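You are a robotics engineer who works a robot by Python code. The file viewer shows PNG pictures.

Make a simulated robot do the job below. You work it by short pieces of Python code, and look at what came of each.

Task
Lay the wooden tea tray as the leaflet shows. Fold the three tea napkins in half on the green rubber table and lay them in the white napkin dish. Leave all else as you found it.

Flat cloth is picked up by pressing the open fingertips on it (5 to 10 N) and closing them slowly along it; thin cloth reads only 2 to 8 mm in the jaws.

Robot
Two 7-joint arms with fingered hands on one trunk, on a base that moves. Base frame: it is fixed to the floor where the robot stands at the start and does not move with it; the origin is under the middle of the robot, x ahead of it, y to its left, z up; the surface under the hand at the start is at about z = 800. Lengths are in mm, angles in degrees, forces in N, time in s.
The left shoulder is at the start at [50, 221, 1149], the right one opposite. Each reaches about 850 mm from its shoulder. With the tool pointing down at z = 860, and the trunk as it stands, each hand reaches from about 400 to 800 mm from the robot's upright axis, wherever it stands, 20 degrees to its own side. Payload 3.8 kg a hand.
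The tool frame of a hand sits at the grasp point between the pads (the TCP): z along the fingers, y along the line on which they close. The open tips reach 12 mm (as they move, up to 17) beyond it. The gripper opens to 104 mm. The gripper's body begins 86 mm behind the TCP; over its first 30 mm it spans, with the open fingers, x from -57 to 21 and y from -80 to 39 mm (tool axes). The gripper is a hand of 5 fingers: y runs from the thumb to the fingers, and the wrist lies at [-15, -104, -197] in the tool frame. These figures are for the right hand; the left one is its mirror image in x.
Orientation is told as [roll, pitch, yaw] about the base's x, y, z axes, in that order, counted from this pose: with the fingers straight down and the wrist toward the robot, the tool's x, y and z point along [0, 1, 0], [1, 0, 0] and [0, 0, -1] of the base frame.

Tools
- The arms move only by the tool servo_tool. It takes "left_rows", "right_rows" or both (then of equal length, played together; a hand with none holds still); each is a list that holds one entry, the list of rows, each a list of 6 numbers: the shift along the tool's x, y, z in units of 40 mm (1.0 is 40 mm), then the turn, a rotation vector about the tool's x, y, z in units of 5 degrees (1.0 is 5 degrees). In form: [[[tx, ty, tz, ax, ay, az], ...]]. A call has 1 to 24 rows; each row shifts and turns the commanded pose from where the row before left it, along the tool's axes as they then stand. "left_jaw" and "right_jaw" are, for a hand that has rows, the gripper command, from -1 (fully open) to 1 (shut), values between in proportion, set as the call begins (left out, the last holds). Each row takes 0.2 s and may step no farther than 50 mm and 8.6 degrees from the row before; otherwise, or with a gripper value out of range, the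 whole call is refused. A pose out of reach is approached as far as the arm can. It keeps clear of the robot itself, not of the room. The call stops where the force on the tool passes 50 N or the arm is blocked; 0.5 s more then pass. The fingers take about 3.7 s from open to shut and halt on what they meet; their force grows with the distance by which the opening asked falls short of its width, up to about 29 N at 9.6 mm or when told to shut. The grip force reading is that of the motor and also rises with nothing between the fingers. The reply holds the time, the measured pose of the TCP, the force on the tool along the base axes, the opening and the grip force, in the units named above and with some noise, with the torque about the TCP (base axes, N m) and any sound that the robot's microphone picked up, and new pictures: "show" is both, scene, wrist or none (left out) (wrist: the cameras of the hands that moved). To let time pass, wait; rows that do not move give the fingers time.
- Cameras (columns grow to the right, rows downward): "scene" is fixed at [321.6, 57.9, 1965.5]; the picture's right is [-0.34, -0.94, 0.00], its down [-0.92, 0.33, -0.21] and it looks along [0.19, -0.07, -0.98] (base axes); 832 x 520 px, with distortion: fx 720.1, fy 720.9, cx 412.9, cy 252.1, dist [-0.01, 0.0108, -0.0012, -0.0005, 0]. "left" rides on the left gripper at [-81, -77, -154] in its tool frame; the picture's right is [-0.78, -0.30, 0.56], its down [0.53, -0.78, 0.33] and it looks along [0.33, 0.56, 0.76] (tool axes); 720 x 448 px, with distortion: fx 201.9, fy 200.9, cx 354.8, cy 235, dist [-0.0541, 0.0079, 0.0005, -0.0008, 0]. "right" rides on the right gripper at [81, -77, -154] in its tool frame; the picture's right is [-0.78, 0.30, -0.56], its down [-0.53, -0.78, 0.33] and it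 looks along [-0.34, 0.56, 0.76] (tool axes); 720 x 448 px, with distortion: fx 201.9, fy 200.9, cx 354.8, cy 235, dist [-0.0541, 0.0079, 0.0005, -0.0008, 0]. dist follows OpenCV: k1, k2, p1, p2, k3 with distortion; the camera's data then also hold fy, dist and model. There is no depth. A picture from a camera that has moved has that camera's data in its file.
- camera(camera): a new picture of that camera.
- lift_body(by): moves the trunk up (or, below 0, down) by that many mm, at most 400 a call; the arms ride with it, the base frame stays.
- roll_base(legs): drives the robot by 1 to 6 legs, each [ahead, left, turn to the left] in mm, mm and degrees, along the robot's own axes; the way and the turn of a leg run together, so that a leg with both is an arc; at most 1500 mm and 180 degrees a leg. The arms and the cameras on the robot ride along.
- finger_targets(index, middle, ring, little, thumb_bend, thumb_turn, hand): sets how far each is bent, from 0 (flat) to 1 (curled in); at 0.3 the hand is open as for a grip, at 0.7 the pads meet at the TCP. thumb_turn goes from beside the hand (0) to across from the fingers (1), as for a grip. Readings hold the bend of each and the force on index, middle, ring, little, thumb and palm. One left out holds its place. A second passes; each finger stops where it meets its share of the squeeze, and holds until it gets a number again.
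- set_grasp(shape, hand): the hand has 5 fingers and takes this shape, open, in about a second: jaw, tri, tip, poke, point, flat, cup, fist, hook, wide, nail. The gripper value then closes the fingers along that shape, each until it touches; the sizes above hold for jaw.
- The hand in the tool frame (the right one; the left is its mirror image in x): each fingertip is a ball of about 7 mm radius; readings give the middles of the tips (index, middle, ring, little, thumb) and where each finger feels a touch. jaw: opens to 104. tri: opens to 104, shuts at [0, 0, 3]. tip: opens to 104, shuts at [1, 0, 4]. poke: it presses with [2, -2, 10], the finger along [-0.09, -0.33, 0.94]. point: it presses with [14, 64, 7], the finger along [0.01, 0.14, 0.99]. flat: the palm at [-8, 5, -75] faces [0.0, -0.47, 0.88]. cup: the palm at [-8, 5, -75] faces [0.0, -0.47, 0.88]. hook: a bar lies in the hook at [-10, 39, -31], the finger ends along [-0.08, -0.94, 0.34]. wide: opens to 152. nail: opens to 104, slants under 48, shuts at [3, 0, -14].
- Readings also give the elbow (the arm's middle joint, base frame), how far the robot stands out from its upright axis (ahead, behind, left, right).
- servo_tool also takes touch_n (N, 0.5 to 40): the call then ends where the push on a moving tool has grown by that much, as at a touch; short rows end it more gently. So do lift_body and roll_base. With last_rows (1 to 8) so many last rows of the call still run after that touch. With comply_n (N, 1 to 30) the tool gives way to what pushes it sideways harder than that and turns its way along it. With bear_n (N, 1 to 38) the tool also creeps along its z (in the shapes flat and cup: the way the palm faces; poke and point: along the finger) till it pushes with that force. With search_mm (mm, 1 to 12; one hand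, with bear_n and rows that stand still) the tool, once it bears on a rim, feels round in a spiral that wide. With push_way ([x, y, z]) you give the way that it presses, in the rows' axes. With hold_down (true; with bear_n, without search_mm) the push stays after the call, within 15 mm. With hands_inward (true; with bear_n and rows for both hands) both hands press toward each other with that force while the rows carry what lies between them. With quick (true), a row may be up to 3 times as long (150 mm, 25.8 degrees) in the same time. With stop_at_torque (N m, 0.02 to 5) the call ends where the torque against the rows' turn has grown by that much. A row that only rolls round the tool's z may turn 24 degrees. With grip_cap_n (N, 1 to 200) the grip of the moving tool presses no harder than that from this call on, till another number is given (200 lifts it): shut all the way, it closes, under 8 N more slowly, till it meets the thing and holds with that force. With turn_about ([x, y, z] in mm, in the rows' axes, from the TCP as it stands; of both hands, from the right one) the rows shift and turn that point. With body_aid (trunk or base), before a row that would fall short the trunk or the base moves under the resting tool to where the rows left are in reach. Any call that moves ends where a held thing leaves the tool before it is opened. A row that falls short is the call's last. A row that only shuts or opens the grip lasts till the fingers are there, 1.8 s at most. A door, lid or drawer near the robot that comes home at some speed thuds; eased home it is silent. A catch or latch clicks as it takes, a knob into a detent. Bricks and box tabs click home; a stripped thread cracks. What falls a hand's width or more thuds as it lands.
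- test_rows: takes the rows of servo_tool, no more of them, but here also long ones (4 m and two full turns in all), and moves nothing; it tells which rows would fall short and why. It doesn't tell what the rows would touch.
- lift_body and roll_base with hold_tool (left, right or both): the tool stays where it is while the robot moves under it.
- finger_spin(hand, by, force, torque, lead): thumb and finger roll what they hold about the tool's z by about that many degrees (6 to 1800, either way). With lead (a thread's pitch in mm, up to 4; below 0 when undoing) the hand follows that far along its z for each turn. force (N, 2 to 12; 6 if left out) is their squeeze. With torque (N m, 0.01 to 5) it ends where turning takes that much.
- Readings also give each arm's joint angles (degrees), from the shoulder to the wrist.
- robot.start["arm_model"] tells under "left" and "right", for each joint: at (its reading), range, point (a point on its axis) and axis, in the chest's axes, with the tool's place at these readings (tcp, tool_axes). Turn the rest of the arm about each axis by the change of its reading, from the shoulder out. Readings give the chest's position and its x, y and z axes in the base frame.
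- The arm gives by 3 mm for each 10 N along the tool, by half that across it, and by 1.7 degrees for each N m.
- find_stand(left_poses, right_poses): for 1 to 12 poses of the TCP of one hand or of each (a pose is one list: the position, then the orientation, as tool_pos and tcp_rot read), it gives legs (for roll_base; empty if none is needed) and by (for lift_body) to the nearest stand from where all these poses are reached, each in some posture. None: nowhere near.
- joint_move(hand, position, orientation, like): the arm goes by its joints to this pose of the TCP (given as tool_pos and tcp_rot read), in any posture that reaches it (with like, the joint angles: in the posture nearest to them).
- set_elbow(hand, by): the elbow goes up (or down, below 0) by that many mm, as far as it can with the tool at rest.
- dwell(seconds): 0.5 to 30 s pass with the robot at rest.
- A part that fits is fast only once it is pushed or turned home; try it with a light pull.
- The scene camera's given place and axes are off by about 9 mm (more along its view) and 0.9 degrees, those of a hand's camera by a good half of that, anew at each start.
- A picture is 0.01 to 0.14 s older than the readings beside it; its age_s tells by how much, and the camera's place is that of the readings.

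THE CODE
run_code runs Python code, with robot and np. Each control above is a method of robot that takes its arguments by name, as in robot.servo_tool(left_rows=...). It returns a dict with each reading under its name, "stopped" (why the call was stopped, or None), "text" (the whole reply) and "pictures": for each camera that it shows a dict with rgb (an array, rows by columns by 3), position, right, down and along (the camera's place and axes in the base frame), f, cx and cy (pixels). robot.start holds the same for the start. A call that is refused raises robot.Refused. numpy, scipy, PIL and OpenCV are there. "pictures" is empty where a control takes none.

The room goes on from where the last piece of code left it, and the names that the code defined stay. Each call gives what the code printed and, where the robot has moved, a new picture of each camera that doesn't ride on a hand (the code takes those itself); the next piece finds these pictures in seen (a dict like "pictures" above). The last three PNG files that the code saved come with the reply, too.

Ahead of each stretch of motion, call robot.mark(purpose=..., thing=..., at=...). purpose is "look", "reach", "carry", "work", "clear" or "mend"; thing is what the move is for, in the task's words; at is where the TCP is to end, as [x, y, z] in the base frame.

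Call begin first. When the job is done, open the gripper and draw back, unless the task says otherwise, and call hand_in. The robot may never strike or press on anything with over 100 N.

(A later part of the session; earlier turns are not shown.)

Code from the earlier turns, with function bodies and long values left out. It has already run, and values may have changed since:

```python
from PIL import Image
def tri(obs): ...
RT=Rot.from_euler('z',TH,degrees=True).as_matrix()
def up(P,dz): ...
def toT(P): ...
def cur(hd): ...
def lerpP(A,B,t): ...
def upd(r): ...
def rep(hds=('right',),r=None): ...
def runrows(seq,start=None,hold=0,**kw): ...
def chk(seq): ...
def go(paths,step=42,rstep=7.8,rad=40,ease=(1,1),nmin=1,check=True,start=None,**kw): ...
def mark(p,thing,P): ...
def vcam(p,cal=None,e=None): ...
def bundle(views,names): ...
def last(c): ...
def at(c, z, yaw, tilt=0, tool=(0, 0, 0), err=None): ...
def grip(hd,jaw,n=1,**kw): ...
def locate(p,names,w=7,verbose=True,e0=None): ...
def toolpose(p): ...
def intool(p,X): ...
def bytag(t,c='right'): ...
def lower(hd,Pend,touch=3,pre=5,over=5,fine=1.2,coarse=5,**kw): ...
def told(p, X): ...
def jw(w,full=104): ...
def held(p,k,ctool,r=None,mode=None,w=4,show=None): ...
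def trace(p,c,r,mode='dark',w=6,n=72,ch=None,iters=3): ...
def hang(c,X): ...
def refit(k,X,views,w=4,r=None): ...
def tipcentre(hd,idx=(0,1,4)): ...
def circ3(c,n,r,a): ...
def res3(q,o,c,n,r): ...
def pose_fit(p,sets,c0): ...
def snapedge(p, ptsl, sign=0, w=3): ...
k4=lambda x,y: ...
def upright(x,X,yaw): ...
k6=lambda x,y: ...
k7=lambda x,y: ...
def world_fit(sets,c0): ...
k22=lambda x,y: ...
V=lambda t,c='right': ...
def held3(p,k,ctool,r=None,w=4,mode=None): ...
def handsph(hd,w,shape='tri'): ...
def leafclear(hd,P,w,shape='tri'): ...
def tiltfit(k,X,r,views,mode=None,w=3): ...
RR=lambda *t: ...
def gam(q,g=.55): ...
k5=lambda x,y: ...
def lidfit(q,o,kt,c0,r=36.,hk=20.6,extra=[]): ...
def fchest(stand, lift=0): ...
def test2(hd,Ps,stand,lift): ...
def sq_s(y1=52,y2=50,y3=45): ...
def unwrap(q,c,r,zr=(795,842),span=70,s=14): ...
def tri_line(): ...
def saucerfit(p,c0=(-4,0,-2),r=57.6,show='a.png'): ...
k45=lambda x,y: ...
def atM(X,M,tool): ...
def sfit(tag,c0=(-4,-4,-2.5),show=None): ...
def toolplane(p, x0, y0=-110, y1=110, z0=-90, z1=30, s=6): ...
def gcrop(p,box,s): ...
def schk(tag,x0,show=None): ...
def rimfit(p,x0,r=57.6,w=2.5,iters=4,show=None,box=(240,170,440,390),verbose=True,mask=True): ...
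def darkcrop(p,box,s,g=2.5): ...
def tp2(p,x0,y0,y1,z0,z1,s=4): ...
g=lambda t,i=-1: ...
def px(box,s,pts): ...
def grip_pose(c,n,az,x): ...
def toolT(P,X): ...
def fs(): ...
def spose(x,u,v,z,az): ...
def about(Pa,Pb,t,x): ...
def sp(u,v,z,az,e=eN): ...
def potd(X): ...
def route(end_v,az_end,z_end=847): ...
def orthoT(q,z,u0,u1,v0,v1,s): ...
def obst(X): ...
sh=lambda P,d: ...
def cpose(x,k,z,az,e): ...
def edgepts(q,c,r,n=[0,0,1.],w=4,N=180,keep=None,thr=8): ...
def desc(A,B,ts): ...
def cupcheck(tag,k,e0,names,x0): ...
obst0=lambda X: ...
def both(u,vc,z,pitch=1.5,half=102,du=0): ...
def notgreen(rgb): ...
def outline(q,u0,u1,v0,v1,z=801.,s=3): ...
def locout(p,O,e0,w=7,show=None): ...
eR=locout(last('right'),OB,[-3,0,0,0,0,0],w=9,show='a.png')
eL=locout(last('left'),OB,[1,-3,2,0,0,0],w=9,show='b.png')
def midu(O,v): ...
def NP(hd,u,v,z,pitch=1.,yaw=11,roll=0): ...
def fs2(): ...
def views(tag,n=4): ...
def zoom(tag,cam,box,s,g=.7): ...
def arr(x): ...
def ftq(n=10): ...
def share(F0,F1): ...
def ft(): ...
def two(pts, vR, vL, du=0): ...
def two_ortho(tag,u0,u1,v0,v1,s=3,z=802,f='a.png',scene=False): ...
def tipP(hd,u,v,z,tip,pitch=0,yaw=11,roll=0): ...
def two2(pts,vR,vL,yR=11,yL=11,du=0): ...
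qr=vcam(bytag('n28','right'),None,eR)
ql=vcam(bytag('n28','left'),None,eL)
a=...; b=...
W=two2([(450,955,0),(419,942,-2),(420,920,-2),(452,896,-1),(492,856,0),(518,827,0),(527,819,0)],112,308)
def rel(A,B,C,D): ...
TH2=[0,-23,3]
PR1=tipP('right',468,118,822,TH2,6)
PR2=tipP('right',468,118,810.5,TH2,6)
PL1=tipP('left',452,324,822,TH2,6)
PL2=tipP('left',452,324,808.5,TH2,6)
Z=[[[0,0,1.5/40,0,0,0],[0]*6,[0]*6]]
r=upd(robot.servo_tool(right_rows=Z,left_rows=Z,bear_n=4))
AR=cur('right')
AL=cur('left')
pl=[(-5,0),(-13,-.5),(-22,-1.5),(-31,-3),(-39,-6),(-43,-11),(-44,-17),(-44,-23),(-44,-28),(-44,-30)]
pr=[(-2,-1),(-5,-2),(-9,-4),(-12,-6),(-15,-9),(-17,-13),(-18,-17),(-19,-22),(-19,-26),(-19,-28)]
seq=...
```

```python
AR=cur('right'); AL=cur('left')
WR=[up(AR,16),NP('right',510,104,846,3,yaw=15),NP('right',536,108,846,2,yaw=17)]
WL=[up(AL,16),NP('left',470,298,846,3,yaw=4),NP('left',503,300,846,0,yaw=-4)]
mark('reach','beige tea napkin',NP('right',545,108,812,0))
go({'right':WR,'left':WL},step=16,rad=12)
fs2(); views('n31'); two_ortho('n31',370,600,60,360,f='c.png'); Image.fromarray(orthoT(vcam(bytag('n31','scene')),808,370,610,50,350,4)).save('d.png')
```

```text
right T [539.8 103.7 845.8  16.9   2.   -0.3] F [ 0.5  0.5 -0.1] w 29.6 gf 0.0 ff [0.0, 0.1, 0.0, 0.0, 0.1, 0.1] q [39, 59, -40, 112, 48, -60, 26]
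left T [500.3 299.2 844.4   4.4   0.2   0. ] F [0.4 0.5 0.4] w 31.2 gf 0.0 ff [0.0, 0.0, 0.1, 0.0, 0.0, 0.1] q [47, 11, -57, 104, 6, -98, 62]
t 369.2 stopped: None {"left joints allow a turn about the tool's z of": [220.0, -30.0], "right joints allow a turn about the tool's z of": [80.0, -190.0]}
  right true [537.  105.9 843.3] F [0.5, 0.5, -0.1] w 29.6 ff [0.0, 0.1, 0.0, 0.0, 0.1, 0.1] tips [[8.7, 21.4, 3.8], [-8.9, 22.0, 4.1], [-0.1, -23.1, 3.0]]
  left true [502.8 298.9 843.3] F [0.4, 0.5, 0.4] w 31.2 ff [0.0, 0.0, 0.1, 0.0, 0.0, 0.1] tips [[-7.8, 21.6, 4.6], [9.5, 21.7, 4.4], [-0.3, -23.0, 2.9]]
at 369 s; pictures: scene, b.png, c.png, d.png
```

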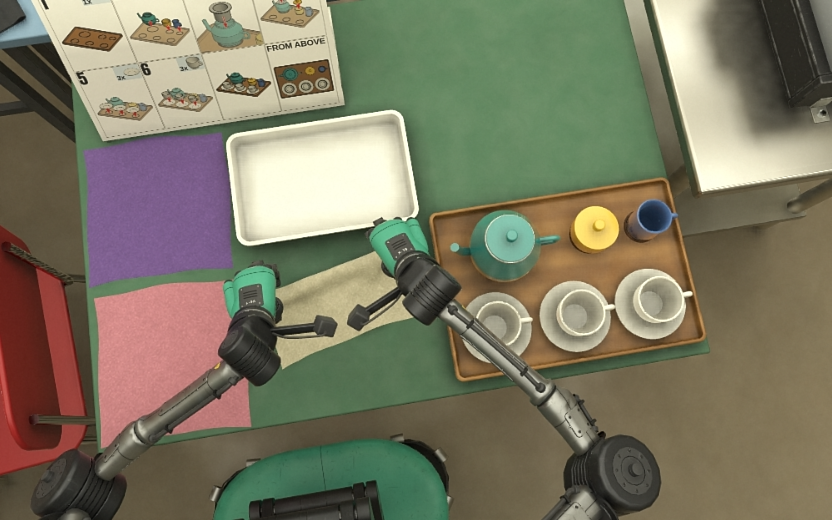

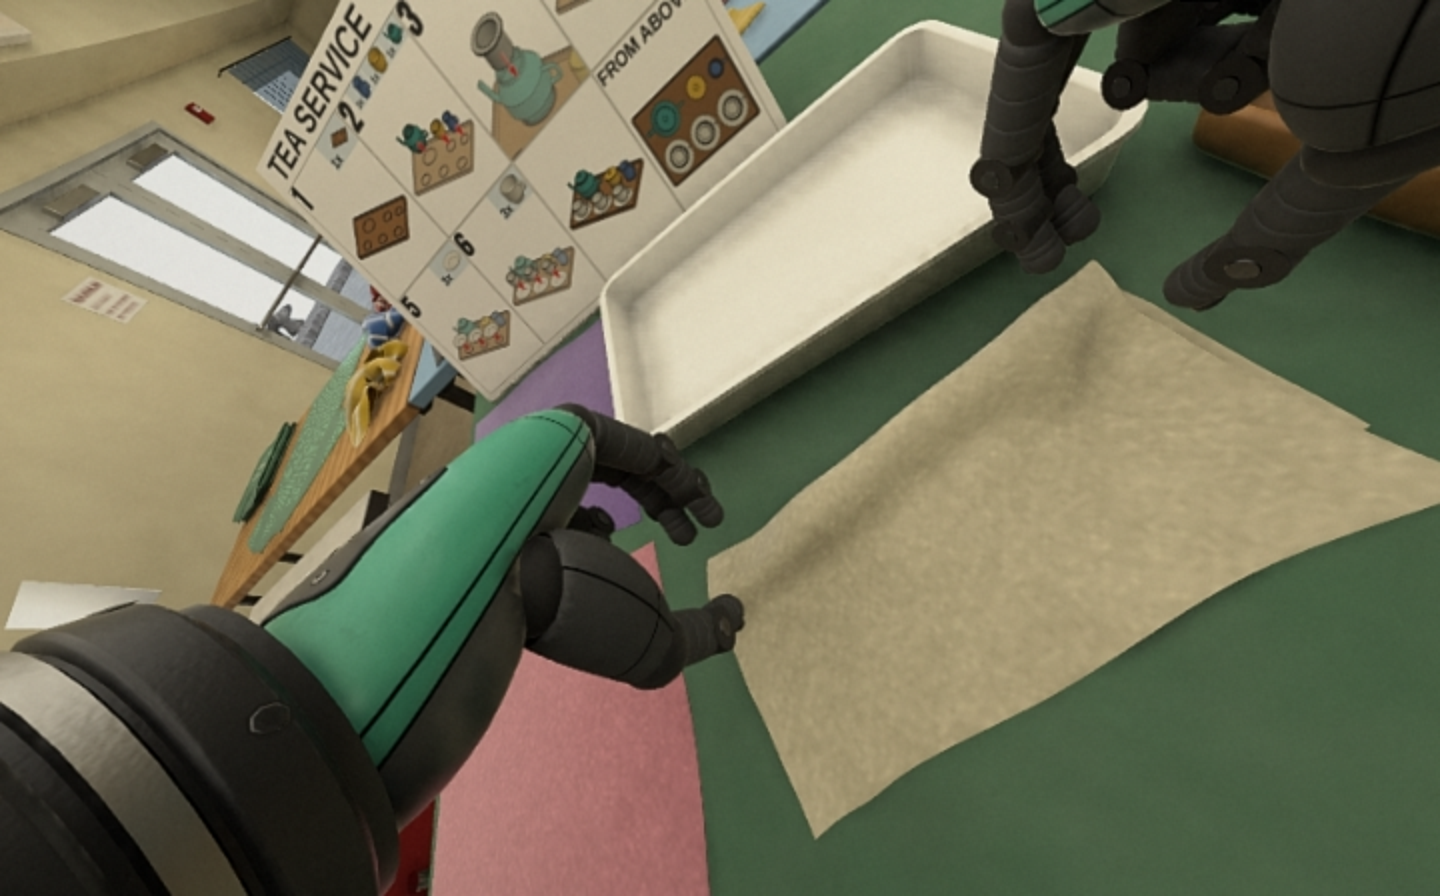

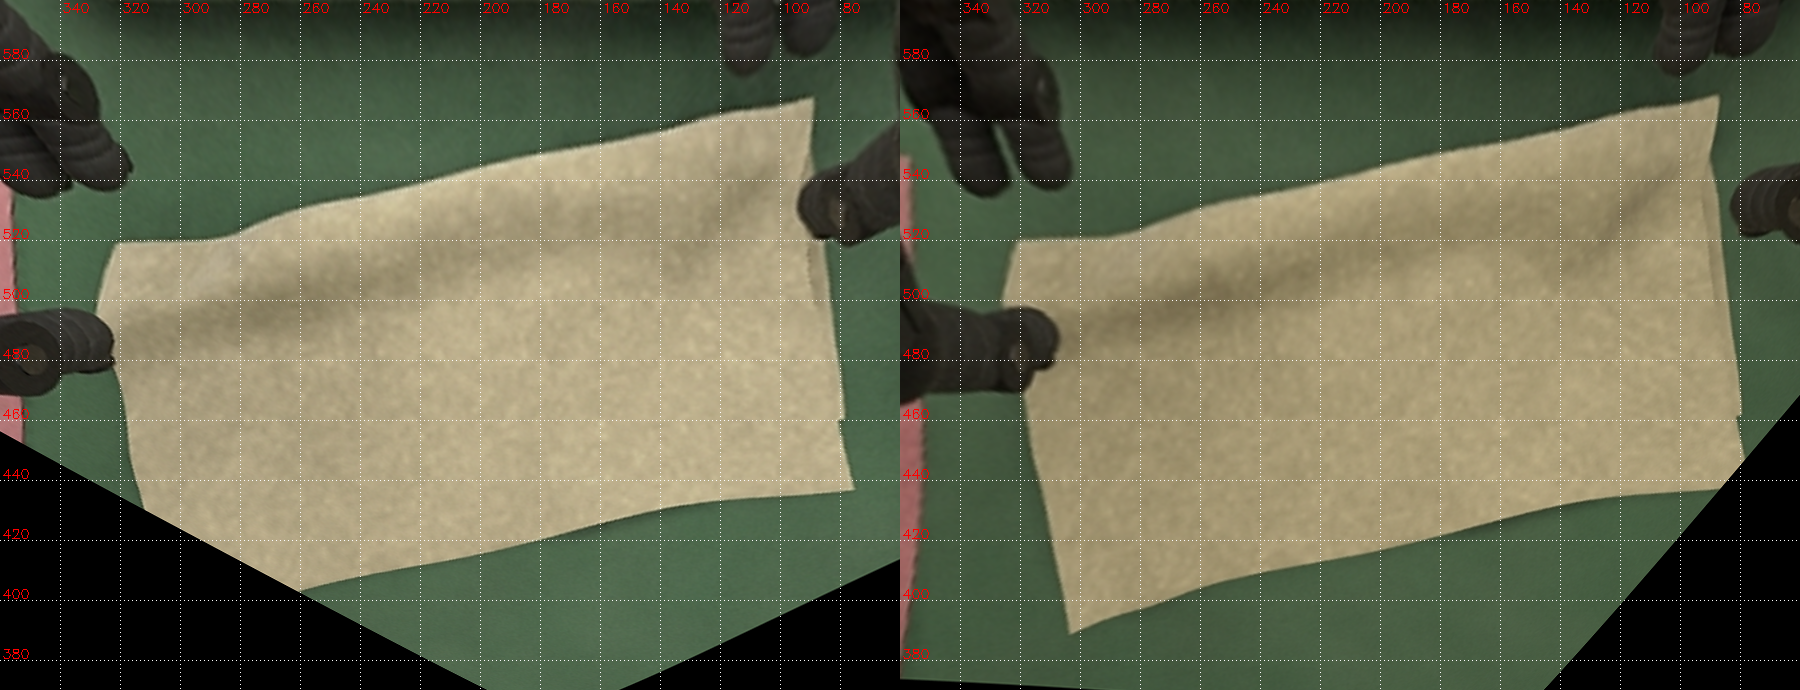

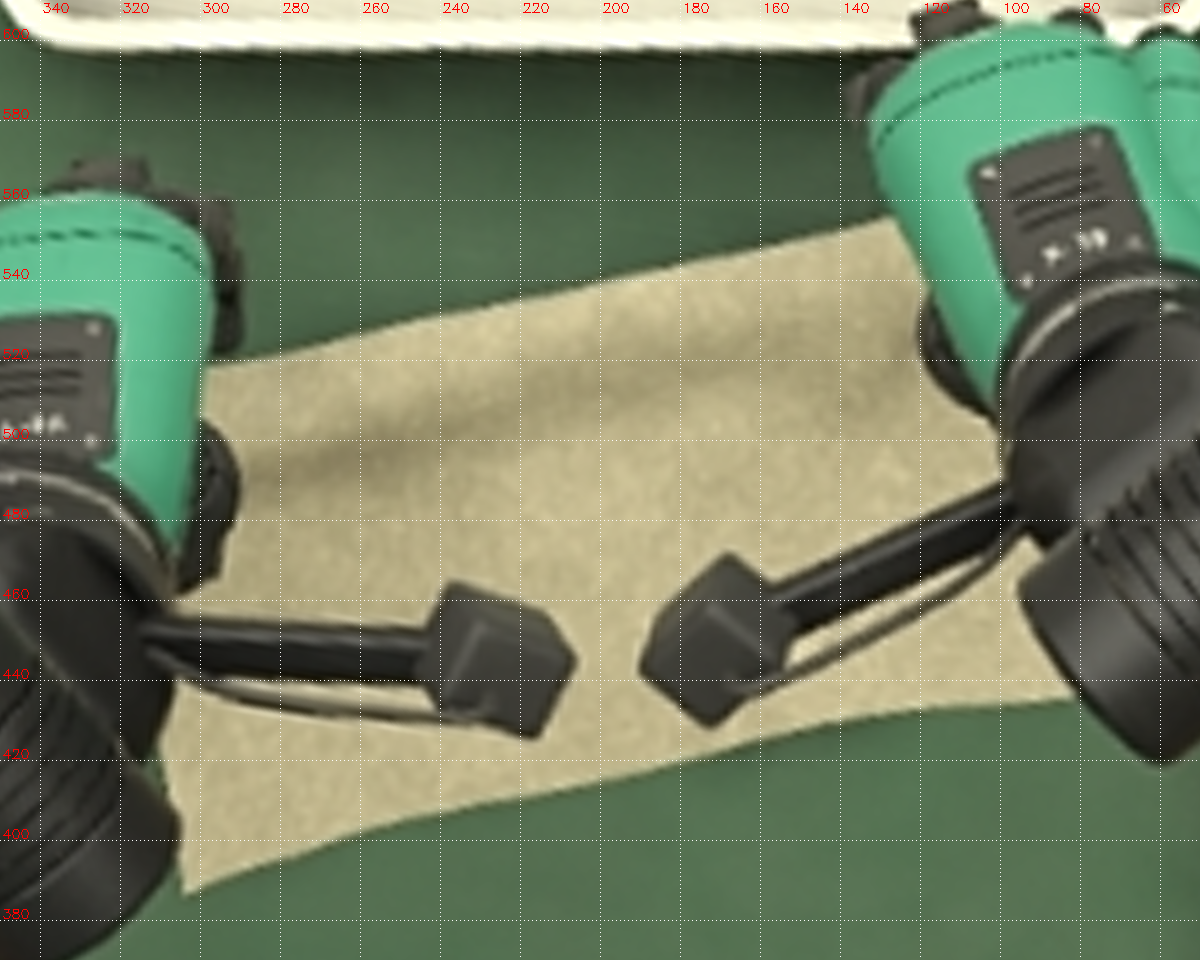

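```python
WR=[NP('right',539.5,121,828,-.4,yaw=21),NP('right',539.5,121,814.5,-.4,yaw=21)]
WL=[NP('left',502.5,302,828,-.4,yaw=0),NP('left',502.5,302,812,-.4,yaw=0)]
mark('reach','beige tea napkin',up(WR[-1],-3))
go({'right':WR,'left':WL},step=9,rad=6)
F0=ft(); Z=[[[0,0,1/40,0,0,0]]+[[0]*6]*2]
r=upd(robot.servo_tool(right_rows=Z,left_rows=Z,bear_n=5)); rep(['right','left'],r); share(F0,ft()); fs2()
views('n32')
```

```text
right T [541.7 117.8 817.1  21.   -0.4   0.1] F [0.3 0.6 0.1] w 29.6 gf 0.1 ff [0.0, 0.1, 0.0, 0.0, 0.0, 0.1] q [40, 55, -42, 108, 49, -60, 20]
left T [500.4 302.2 812.9   0.1  -0.3   0.2] F [0.  0.1 0.1] w 31.2 gf 0.0 ff [0.0, 0.0, 0.0, 0.0, 0.1, 0.1] q [45, 14, -59, 103, 7, -92, 60]
t 370.9 stopped: None {"left joints allow a turn about the tool's z of": [180.0, -40.0], "right joints allow a turn about the tool's z of": [150.0, -180.0]}
right T [541.6 117.8 813.4  21.   -0.4   0.1] F [-0.5  0.5  4.5] w 32.1 gf 0.9 ff [0.0, 0.7, 0.0, 0.1, 0.1, 0.0] q [40, 54, -43, 107, 49, -59, 20]
left T [499.2 301.5 809.7   0.1  -0.3   0. ] F [-0.7  0.5  6.2] w 31.3 gf 0.1 ff [0.0, 0.0, 0.0, 0.1, 0.0, 0.1] q [45, 14, -59, 103, 7, -91, 60]
t 372.0 stopped: None {'left_mean force': [-0.35, 0.21, 4.08], 'right_mean force': [-0.07, 0.33, 3.71], 'right_touch': [None, [-12.6, 20.4, 12.3], None, None, None], "left joints allow a turn about the tool's z of": [180.0, -50.0], "right joints allow a turn about the tool's z of": [90.0, -180.0]}
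right F tool [ 0.1 -0.8 -4.4] contact x,y 3.7 -18.2 T [541.6 117.8 813.4  21.   -0.4   0.1] tips [[8.7, 21.4, 3.8], [-8.9, 22.0, 4.1], [-0.1, -23.1, 3.0]]
left F tool [ 0.3 -0.8 -6.1] contact x,y 6.1 -18.2 T [499.2 301.5 809.7   0.1  -0.3   0. ] tips [[-7.8, 21.6, 4.6], [9.5, 21.7, 4.4], [-0.3, -23.0, 2.9]]
  right true [538.9 120.  810.9] F [-0.5, 0.5, 4.5] w 32.1 ff [0.0, 0.7, 0.0, 0.1, 0.1, 0.0] tips [[8.7, 21.4, 3.8], [-8.9, 22.0, 4.1], [-0.1, -23.1, 3.0]]
  left true [501.7 301.2 808.6] F [-0.7, 0.5, 6.2] w 31.3 ff [0.0, 0.0, 0.0, 0.1, 0.0, 0.1] tips [[-7.8, 21.6, 4.6], [9.5, 21.7, 4.4], [-0.3, -23.0, 2.9]]
at 372 s; pictures: scene, a.png, b.png
```

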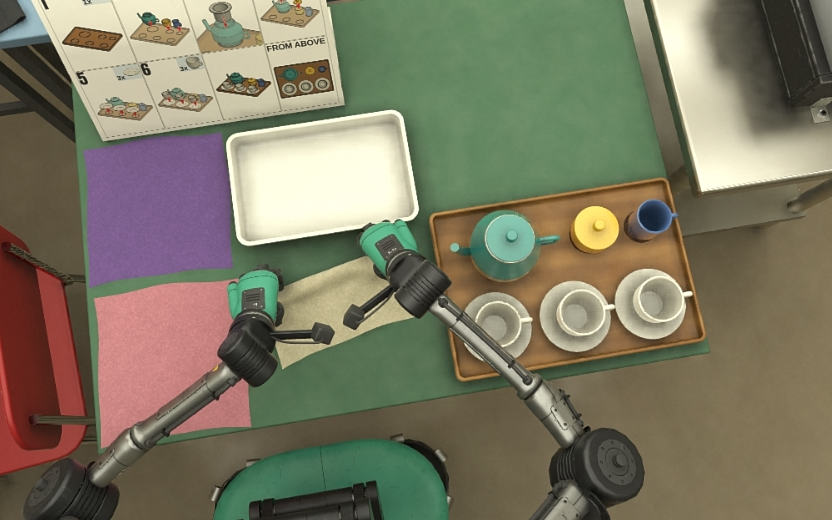

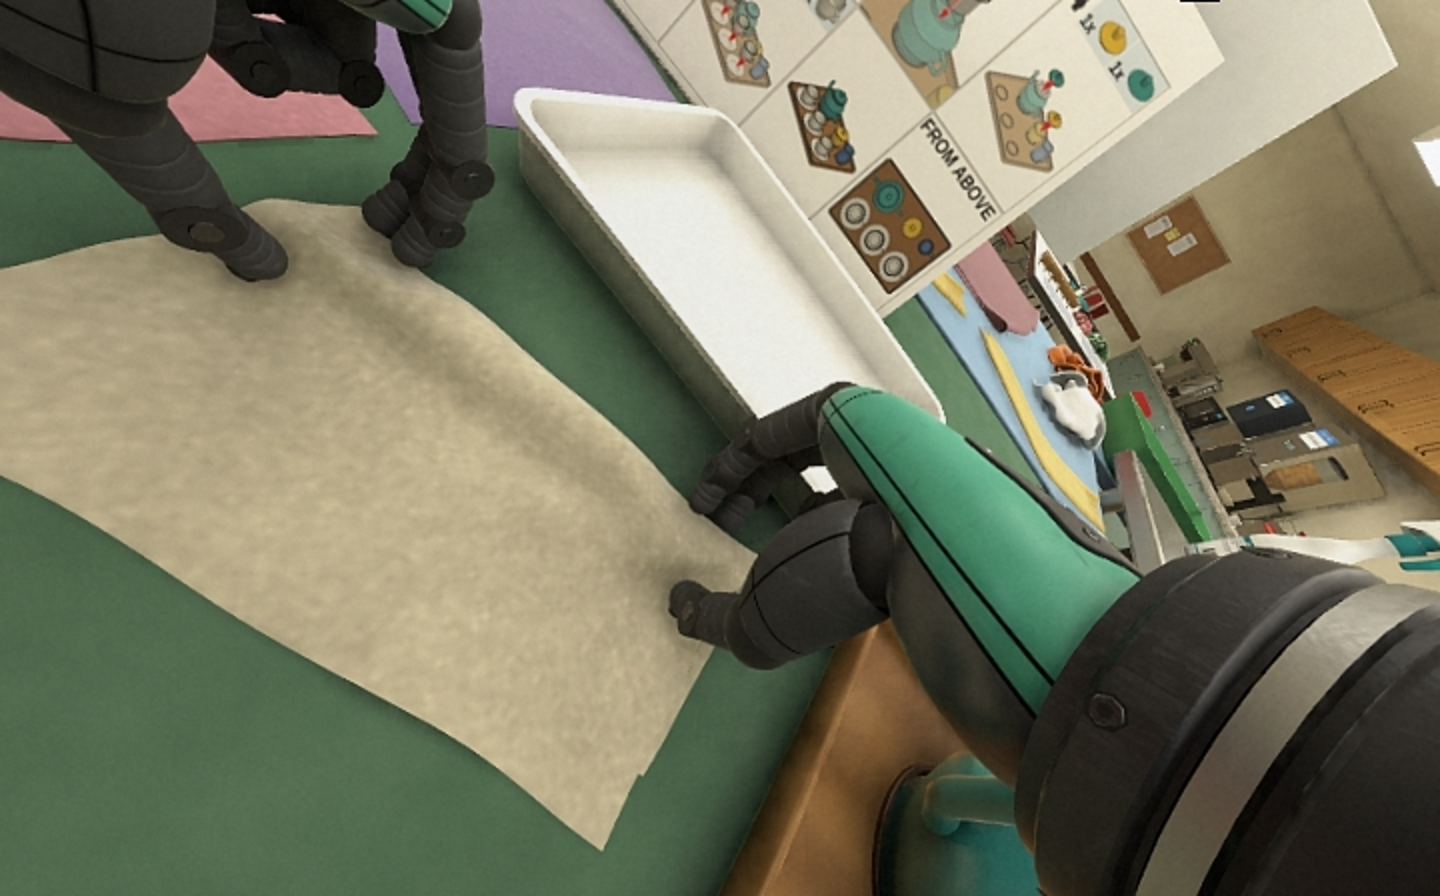

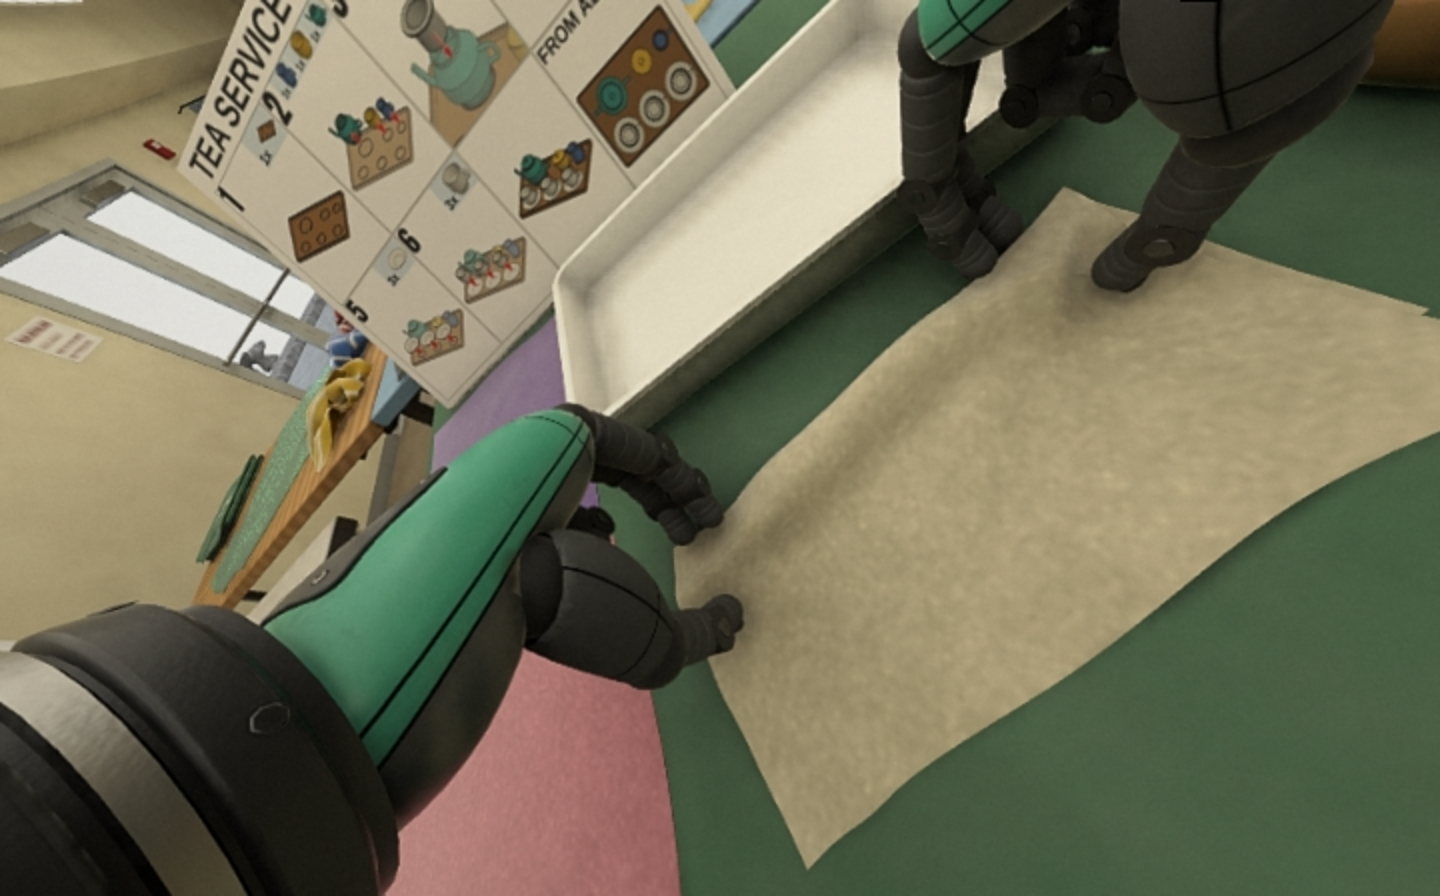

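```python
AR=cur('right'); AL=cur('left')
ts=[.2,.42,.64,.84,1,1,1]
seq={'right':[(AR[0]+RT@np.array([9*t,-.5*t,0]),AR[1]) for t in ts],'left':[(AL[0]+RT@np.array([11*t,4*t,0]),AL[1]) for t in ts]}
mark('work','beige tea napkin',seq['right'][-1])
runrows(seq,right_jaw=1,left_jaw=1,grip_cap_n=12,bear_n=5)
fs2(); views('n33'); two_ortho('n33',370,600,60,360,f='c.png')
```

```text
right T [550.4 119.3 812.   21.1  -0.    0.3] F [-0.2  2.4  6.1] w 10.4 gf 11.8 ff [3.3, 0.0, 0.1, 0.0, 0.0, 0.0] q [41, 53, -43, 105, 49, -59, 19]
left T [509.7 305.7 810.    0.   -0.5  -0.1] F [-1.2 -0.1  3.9] w 3.6 gf 11.1 ff [0.0, 0.0, 0.0, 0.0, 0.0, 0.0] q [45, 14, -58, 101, 8, -90, 59]
t 374.0 stopped: None {'left_mean force': [-0.94, -0.67, 4.68], 'right_mean force': [0.11, 2.46, 6.0], 'right_touch': [[4.1, 9.4, 11.0], None, None, None, None], "left joints allow a turn about the tool's z of": [160.0, -50.0], "right joints allow a turn about the tool's z of": [90.0, -170.0]}
  right true [547.6 121.5 809.5] F [-0.2, 2.4, 6.1] w 10.4 ff [3.3, 0.0, 0.1, 0.0, 0.0, 0.0] tips [[8.2, 7.3, 2.3], [-8.9, 9.8, 1.8], [1.8, -4.8, 0.1]]
  left true [512.2 305.4 808.9] F [-1.2, -0.1, 3.9] w 3.6 ff [0.0, 0.0, 0.0, 0.0, 0.0, 0.0] tips [[-9.4, 0.8, 2.3], [8.5, 0.0, 3.5], [-0.3, -20.3, 3.3]]
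at 374 s; pictures: scene, a.png, b.png, c.png
```

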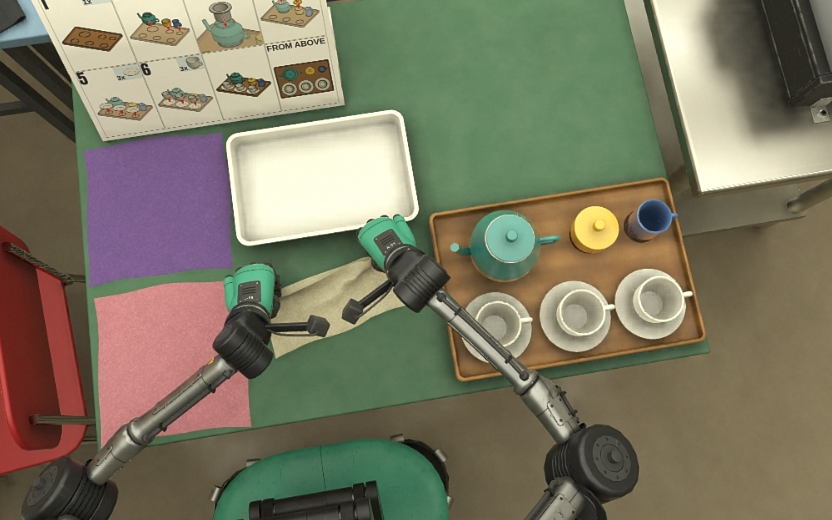

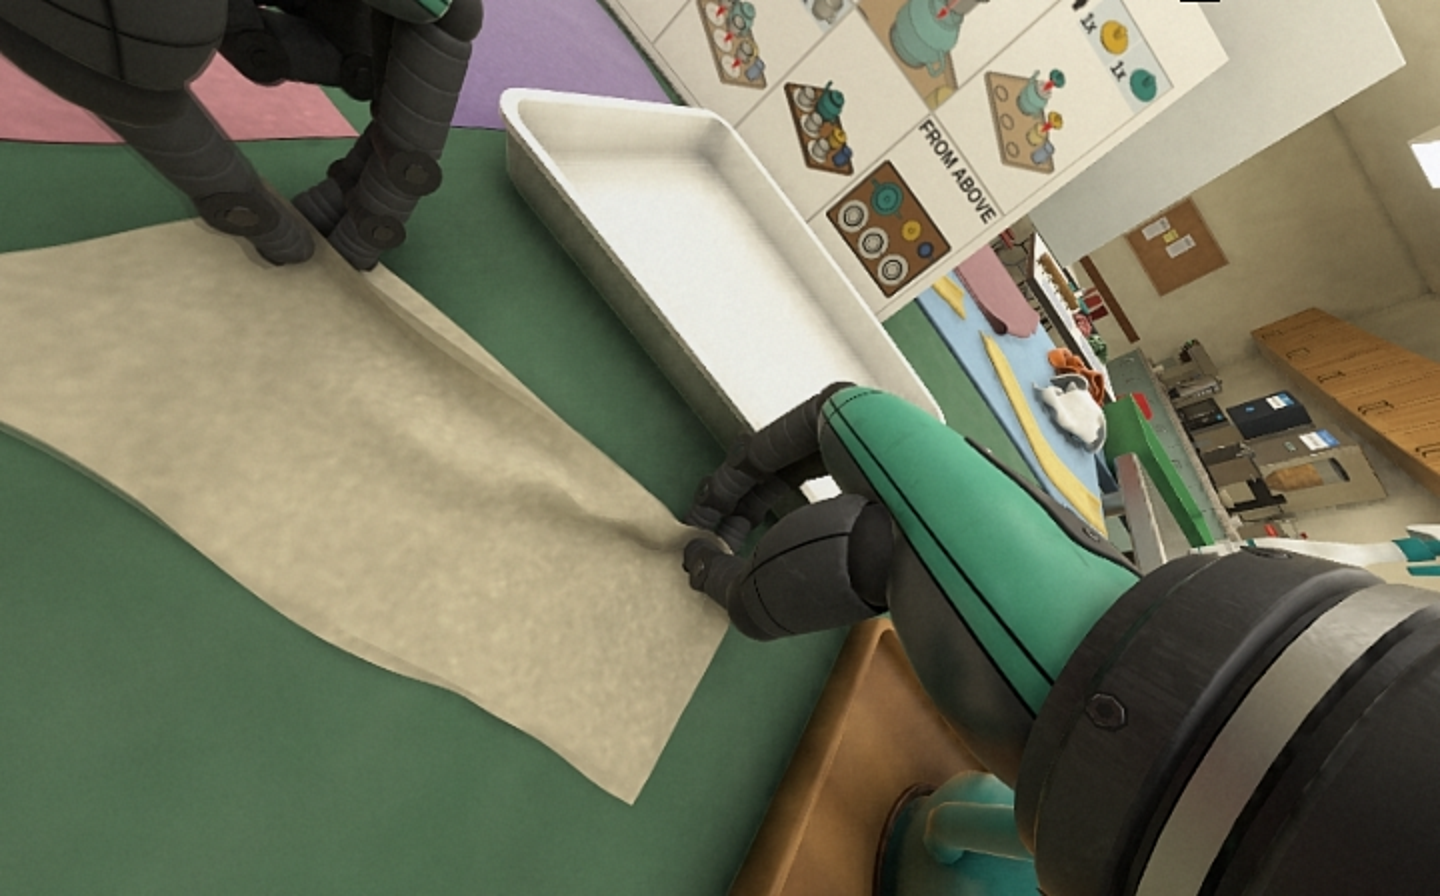

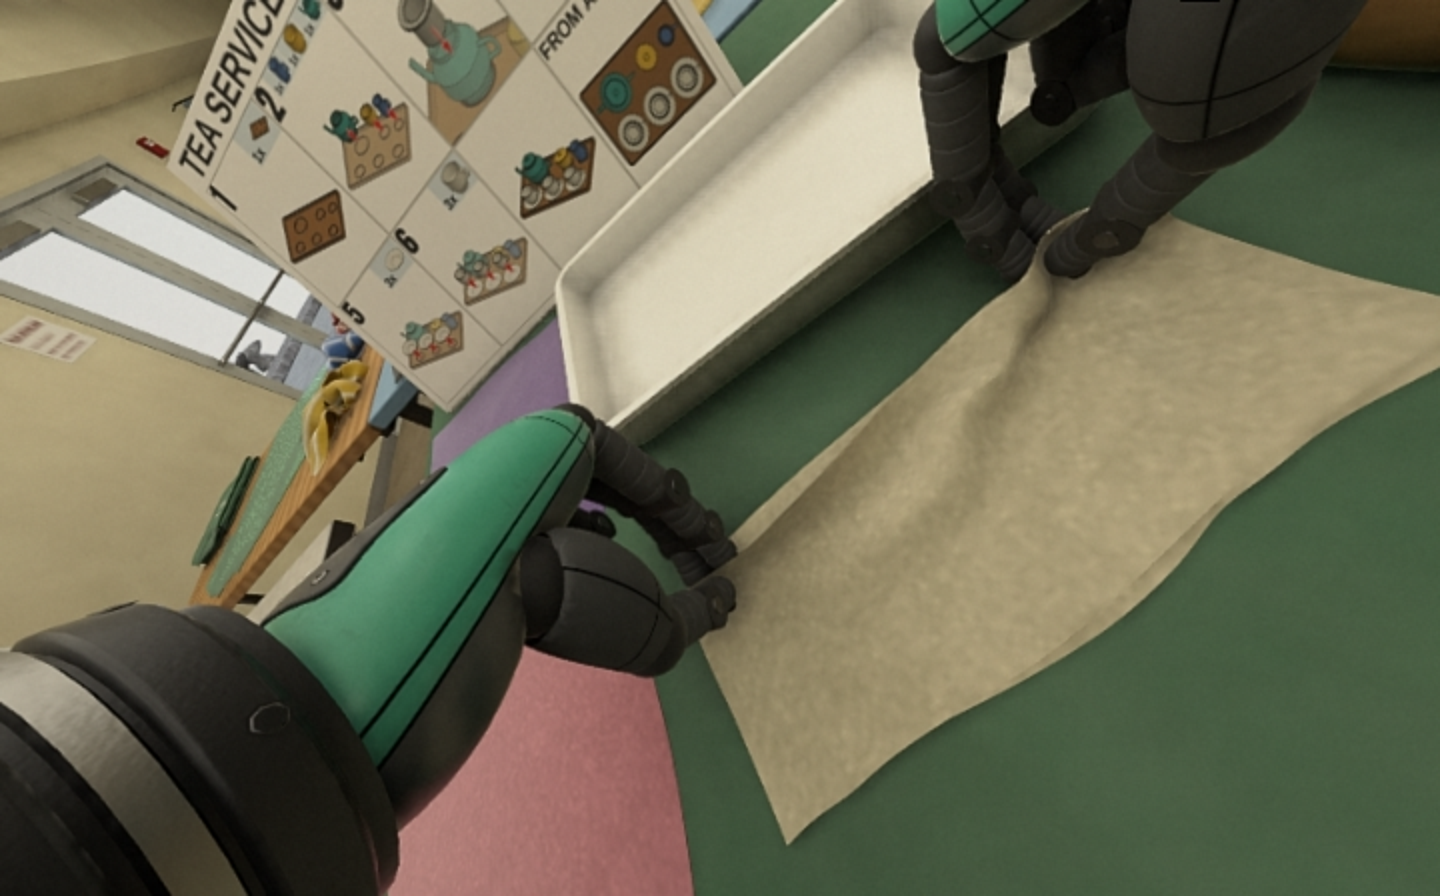

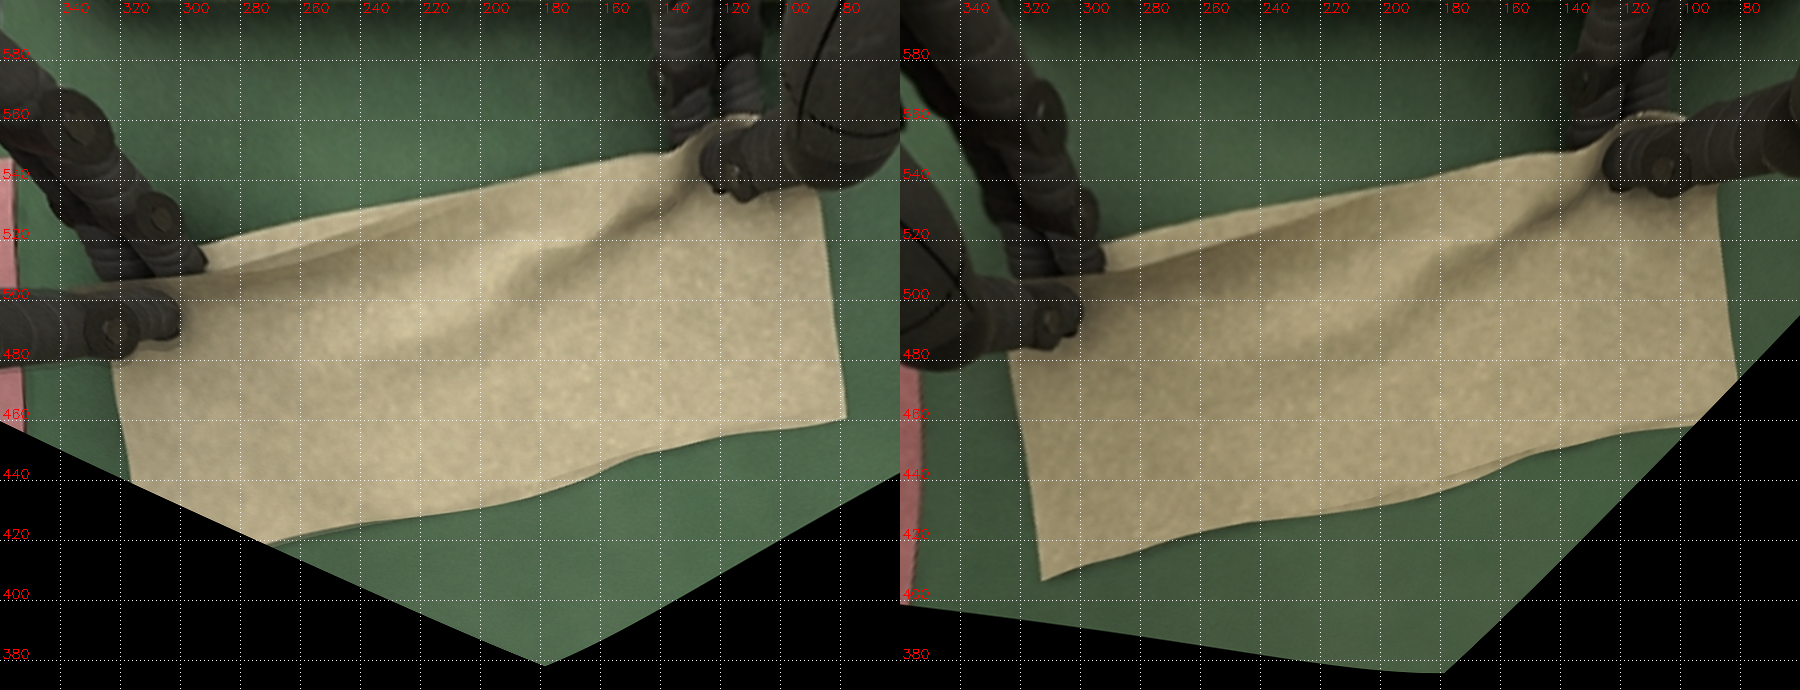

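```python
Z=[[[0]*6]*2]; r=upd(robot.servo_tool(right_rows=Z,left_rows=Z)); fs2()
W=two2([(560,955,1),(600,972,1),(630,962,1)],110,297,11,11)
W['right'].insert(0,NP('right',546,120,865,0,yaw=19)); W['left'].insert(0,NP('left',517,304,865,0,yaw=2))
mark('carry','beige tea napkin',NP('right',728,110,822,0))
go(W,step=20,rad=25)
fs2(); views('n34')
```

```text
right true [547.8 121.4 809.4] F [-0.4, 2.0, 5.8] w 10.3 ff [1.5, 0.1, 0.0, 0.1, 0.0, 0.0] tips [[8.8, 8.2, 2.2], [-9.3, 7.6, 1.8], [1.8, -4.8, 0.1]]
  left true [512.9 305.9 808.7] F [0.1, 0.6, 4.8] w 0.0 ff [0.0, 0.0, 0.0, 0.0, 0.0, 0.0] tips [[-9.5, -2.0, 3.1], [7.5, -0.8, 3.6], [0.2, -14.6, 2.8]]
right T [634.4 107.6 961.2  11.1   0.7  -0.3] F [ 0.4  0.7 -0.2] w 9.7 gf 11.9 ff [0.0, 0.0, 0.0, 0.0, 0.1, 0.0] q [63, 42, -40, 92, 50, -79, 20]
left T [628.8 296.4 960.1 -11.    0.9   0.4] F [0.2 0.2 0.2] w 0.0 gf 12.2 ff [0.1, 0.0, 0.1, 0.0, 0.1, 0.1] q [72, 8, -53, 80, 30, -86, 40]
t 378.7 stopped: None {"left joints allow a turn about the tool's z of": [90.0, -80.0], "right joints allow a turn about the tool's z of": [130.0, -90.0]}
  right true [631.6 109.8 958.7] F [0.4, 0.7, -0.2] w 9.7 ff [0.0, 0.0, 0.0, 0.0, 0.1, 0.0] tips [[7.9, 8.4, 2.9], [-9.2, 7.0, 2.2], [1.8, -4.8, 0.1]]
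  left true [631.3 296.1 959. ] F [0.2, 0.2, 0.2] w 0.0 ff [0.1, 0.0, 0.1, 0.0, 0.1, 0.1] tips [[-9.5, -2.0, 3.1], [7.5, -0.8, 3.6], [0.2, -14.6, 2.8]]
at 379 s; pictures: scene, a.png, b.png
```

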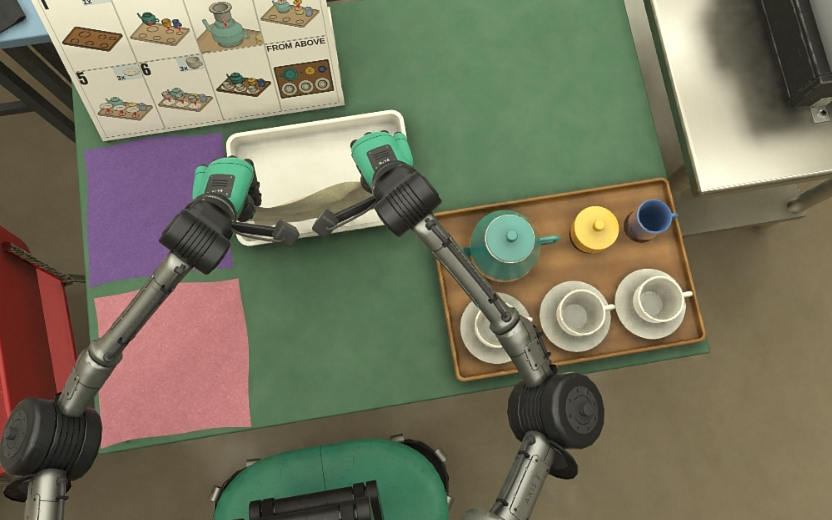

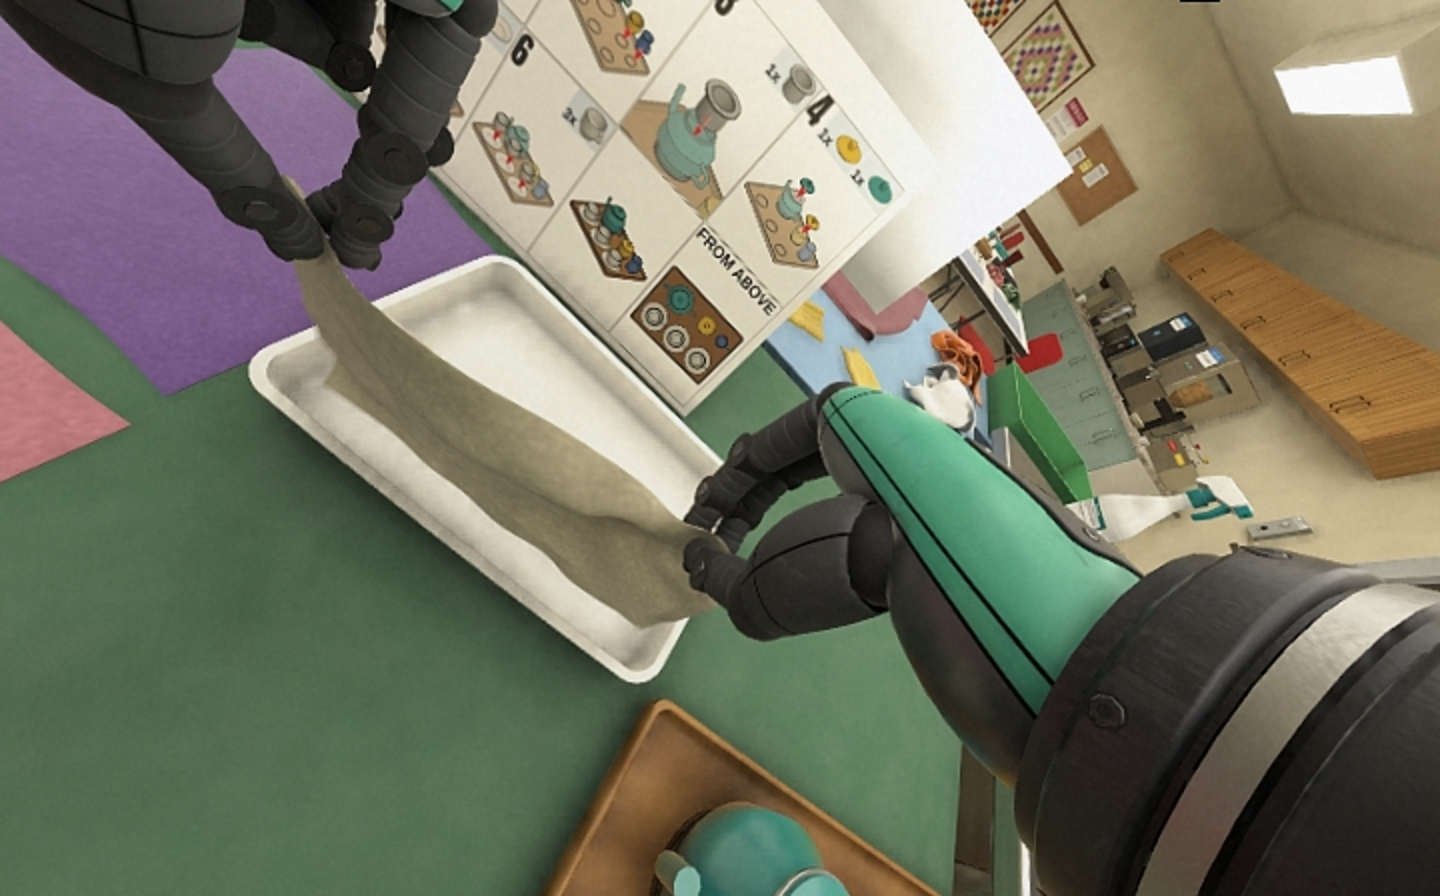

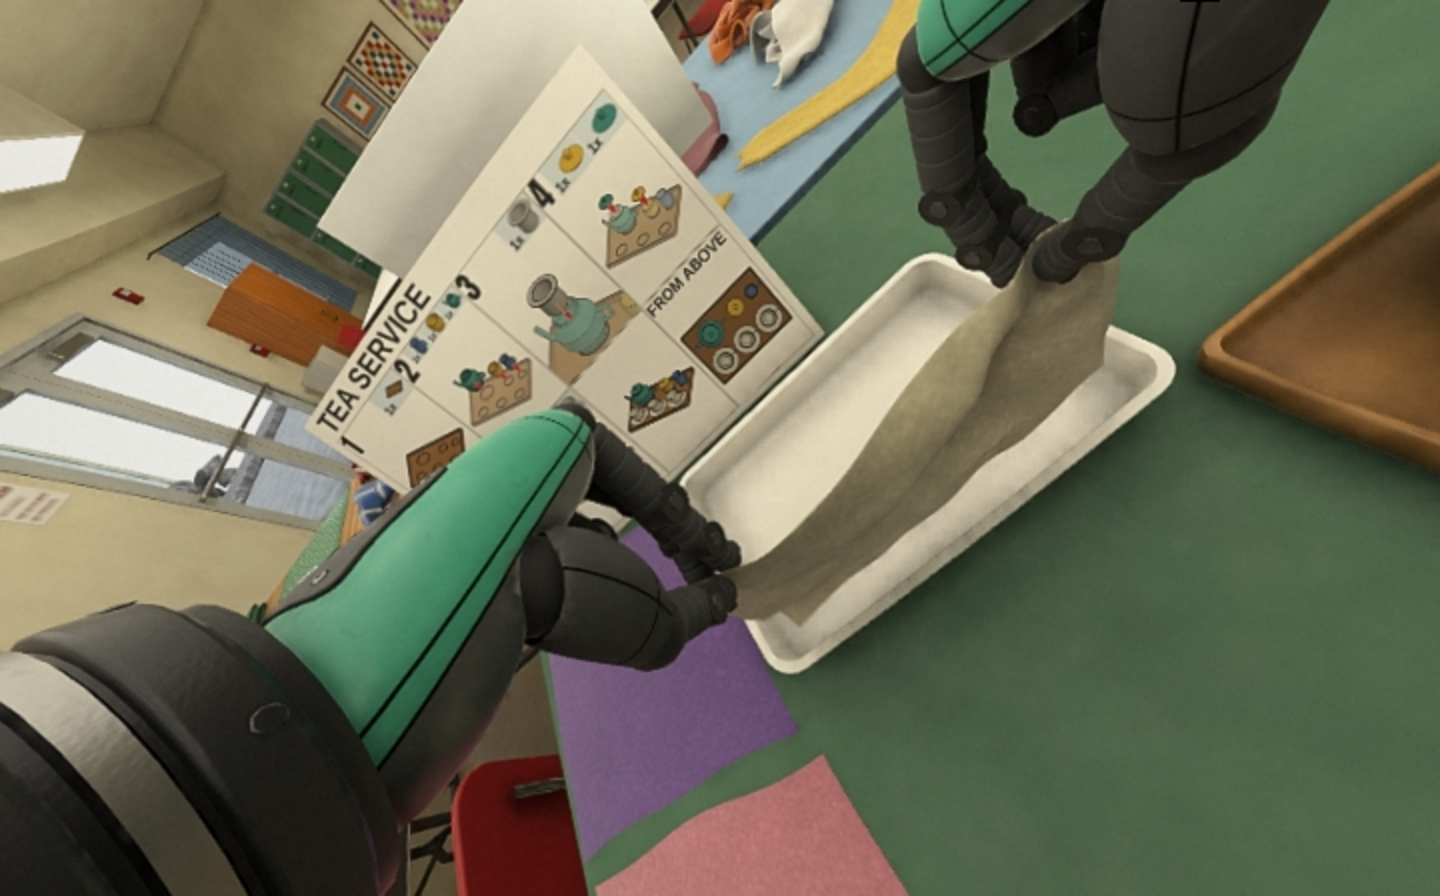

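```python
a=zoom('n34','right',(110,90,380,350),3.5,.8); b=zoom('n34','left',(340,100,610,360),3.5,.8)
Image.fromarray(np.hstack([a,b])).save('a.png')
qr=vcam(bytag('n34','right'),None,eR); ql=vcam(bytag('n34','left'),None,eL)
for a,b in [((323,385),(800,628)),((638,629),(1104,366))]:
    X,res=tri([(qr,np.array(a)/2-.25),(ql,np.array(b)/2-.25)]); print(RT.T@X,res)
two_ortho('n34',570,810,30,360,s=2.5,z=835,f='b.png')
```

```text
[615.7 314.4 831. ] [array([-0.,  0.]), array([-0., -0.])]
[617.7  78.  850. ] [array([ 0.7, -1. ]), array([1.2, 0.8])]
at 379 s; pictures: a.png, b.png
```

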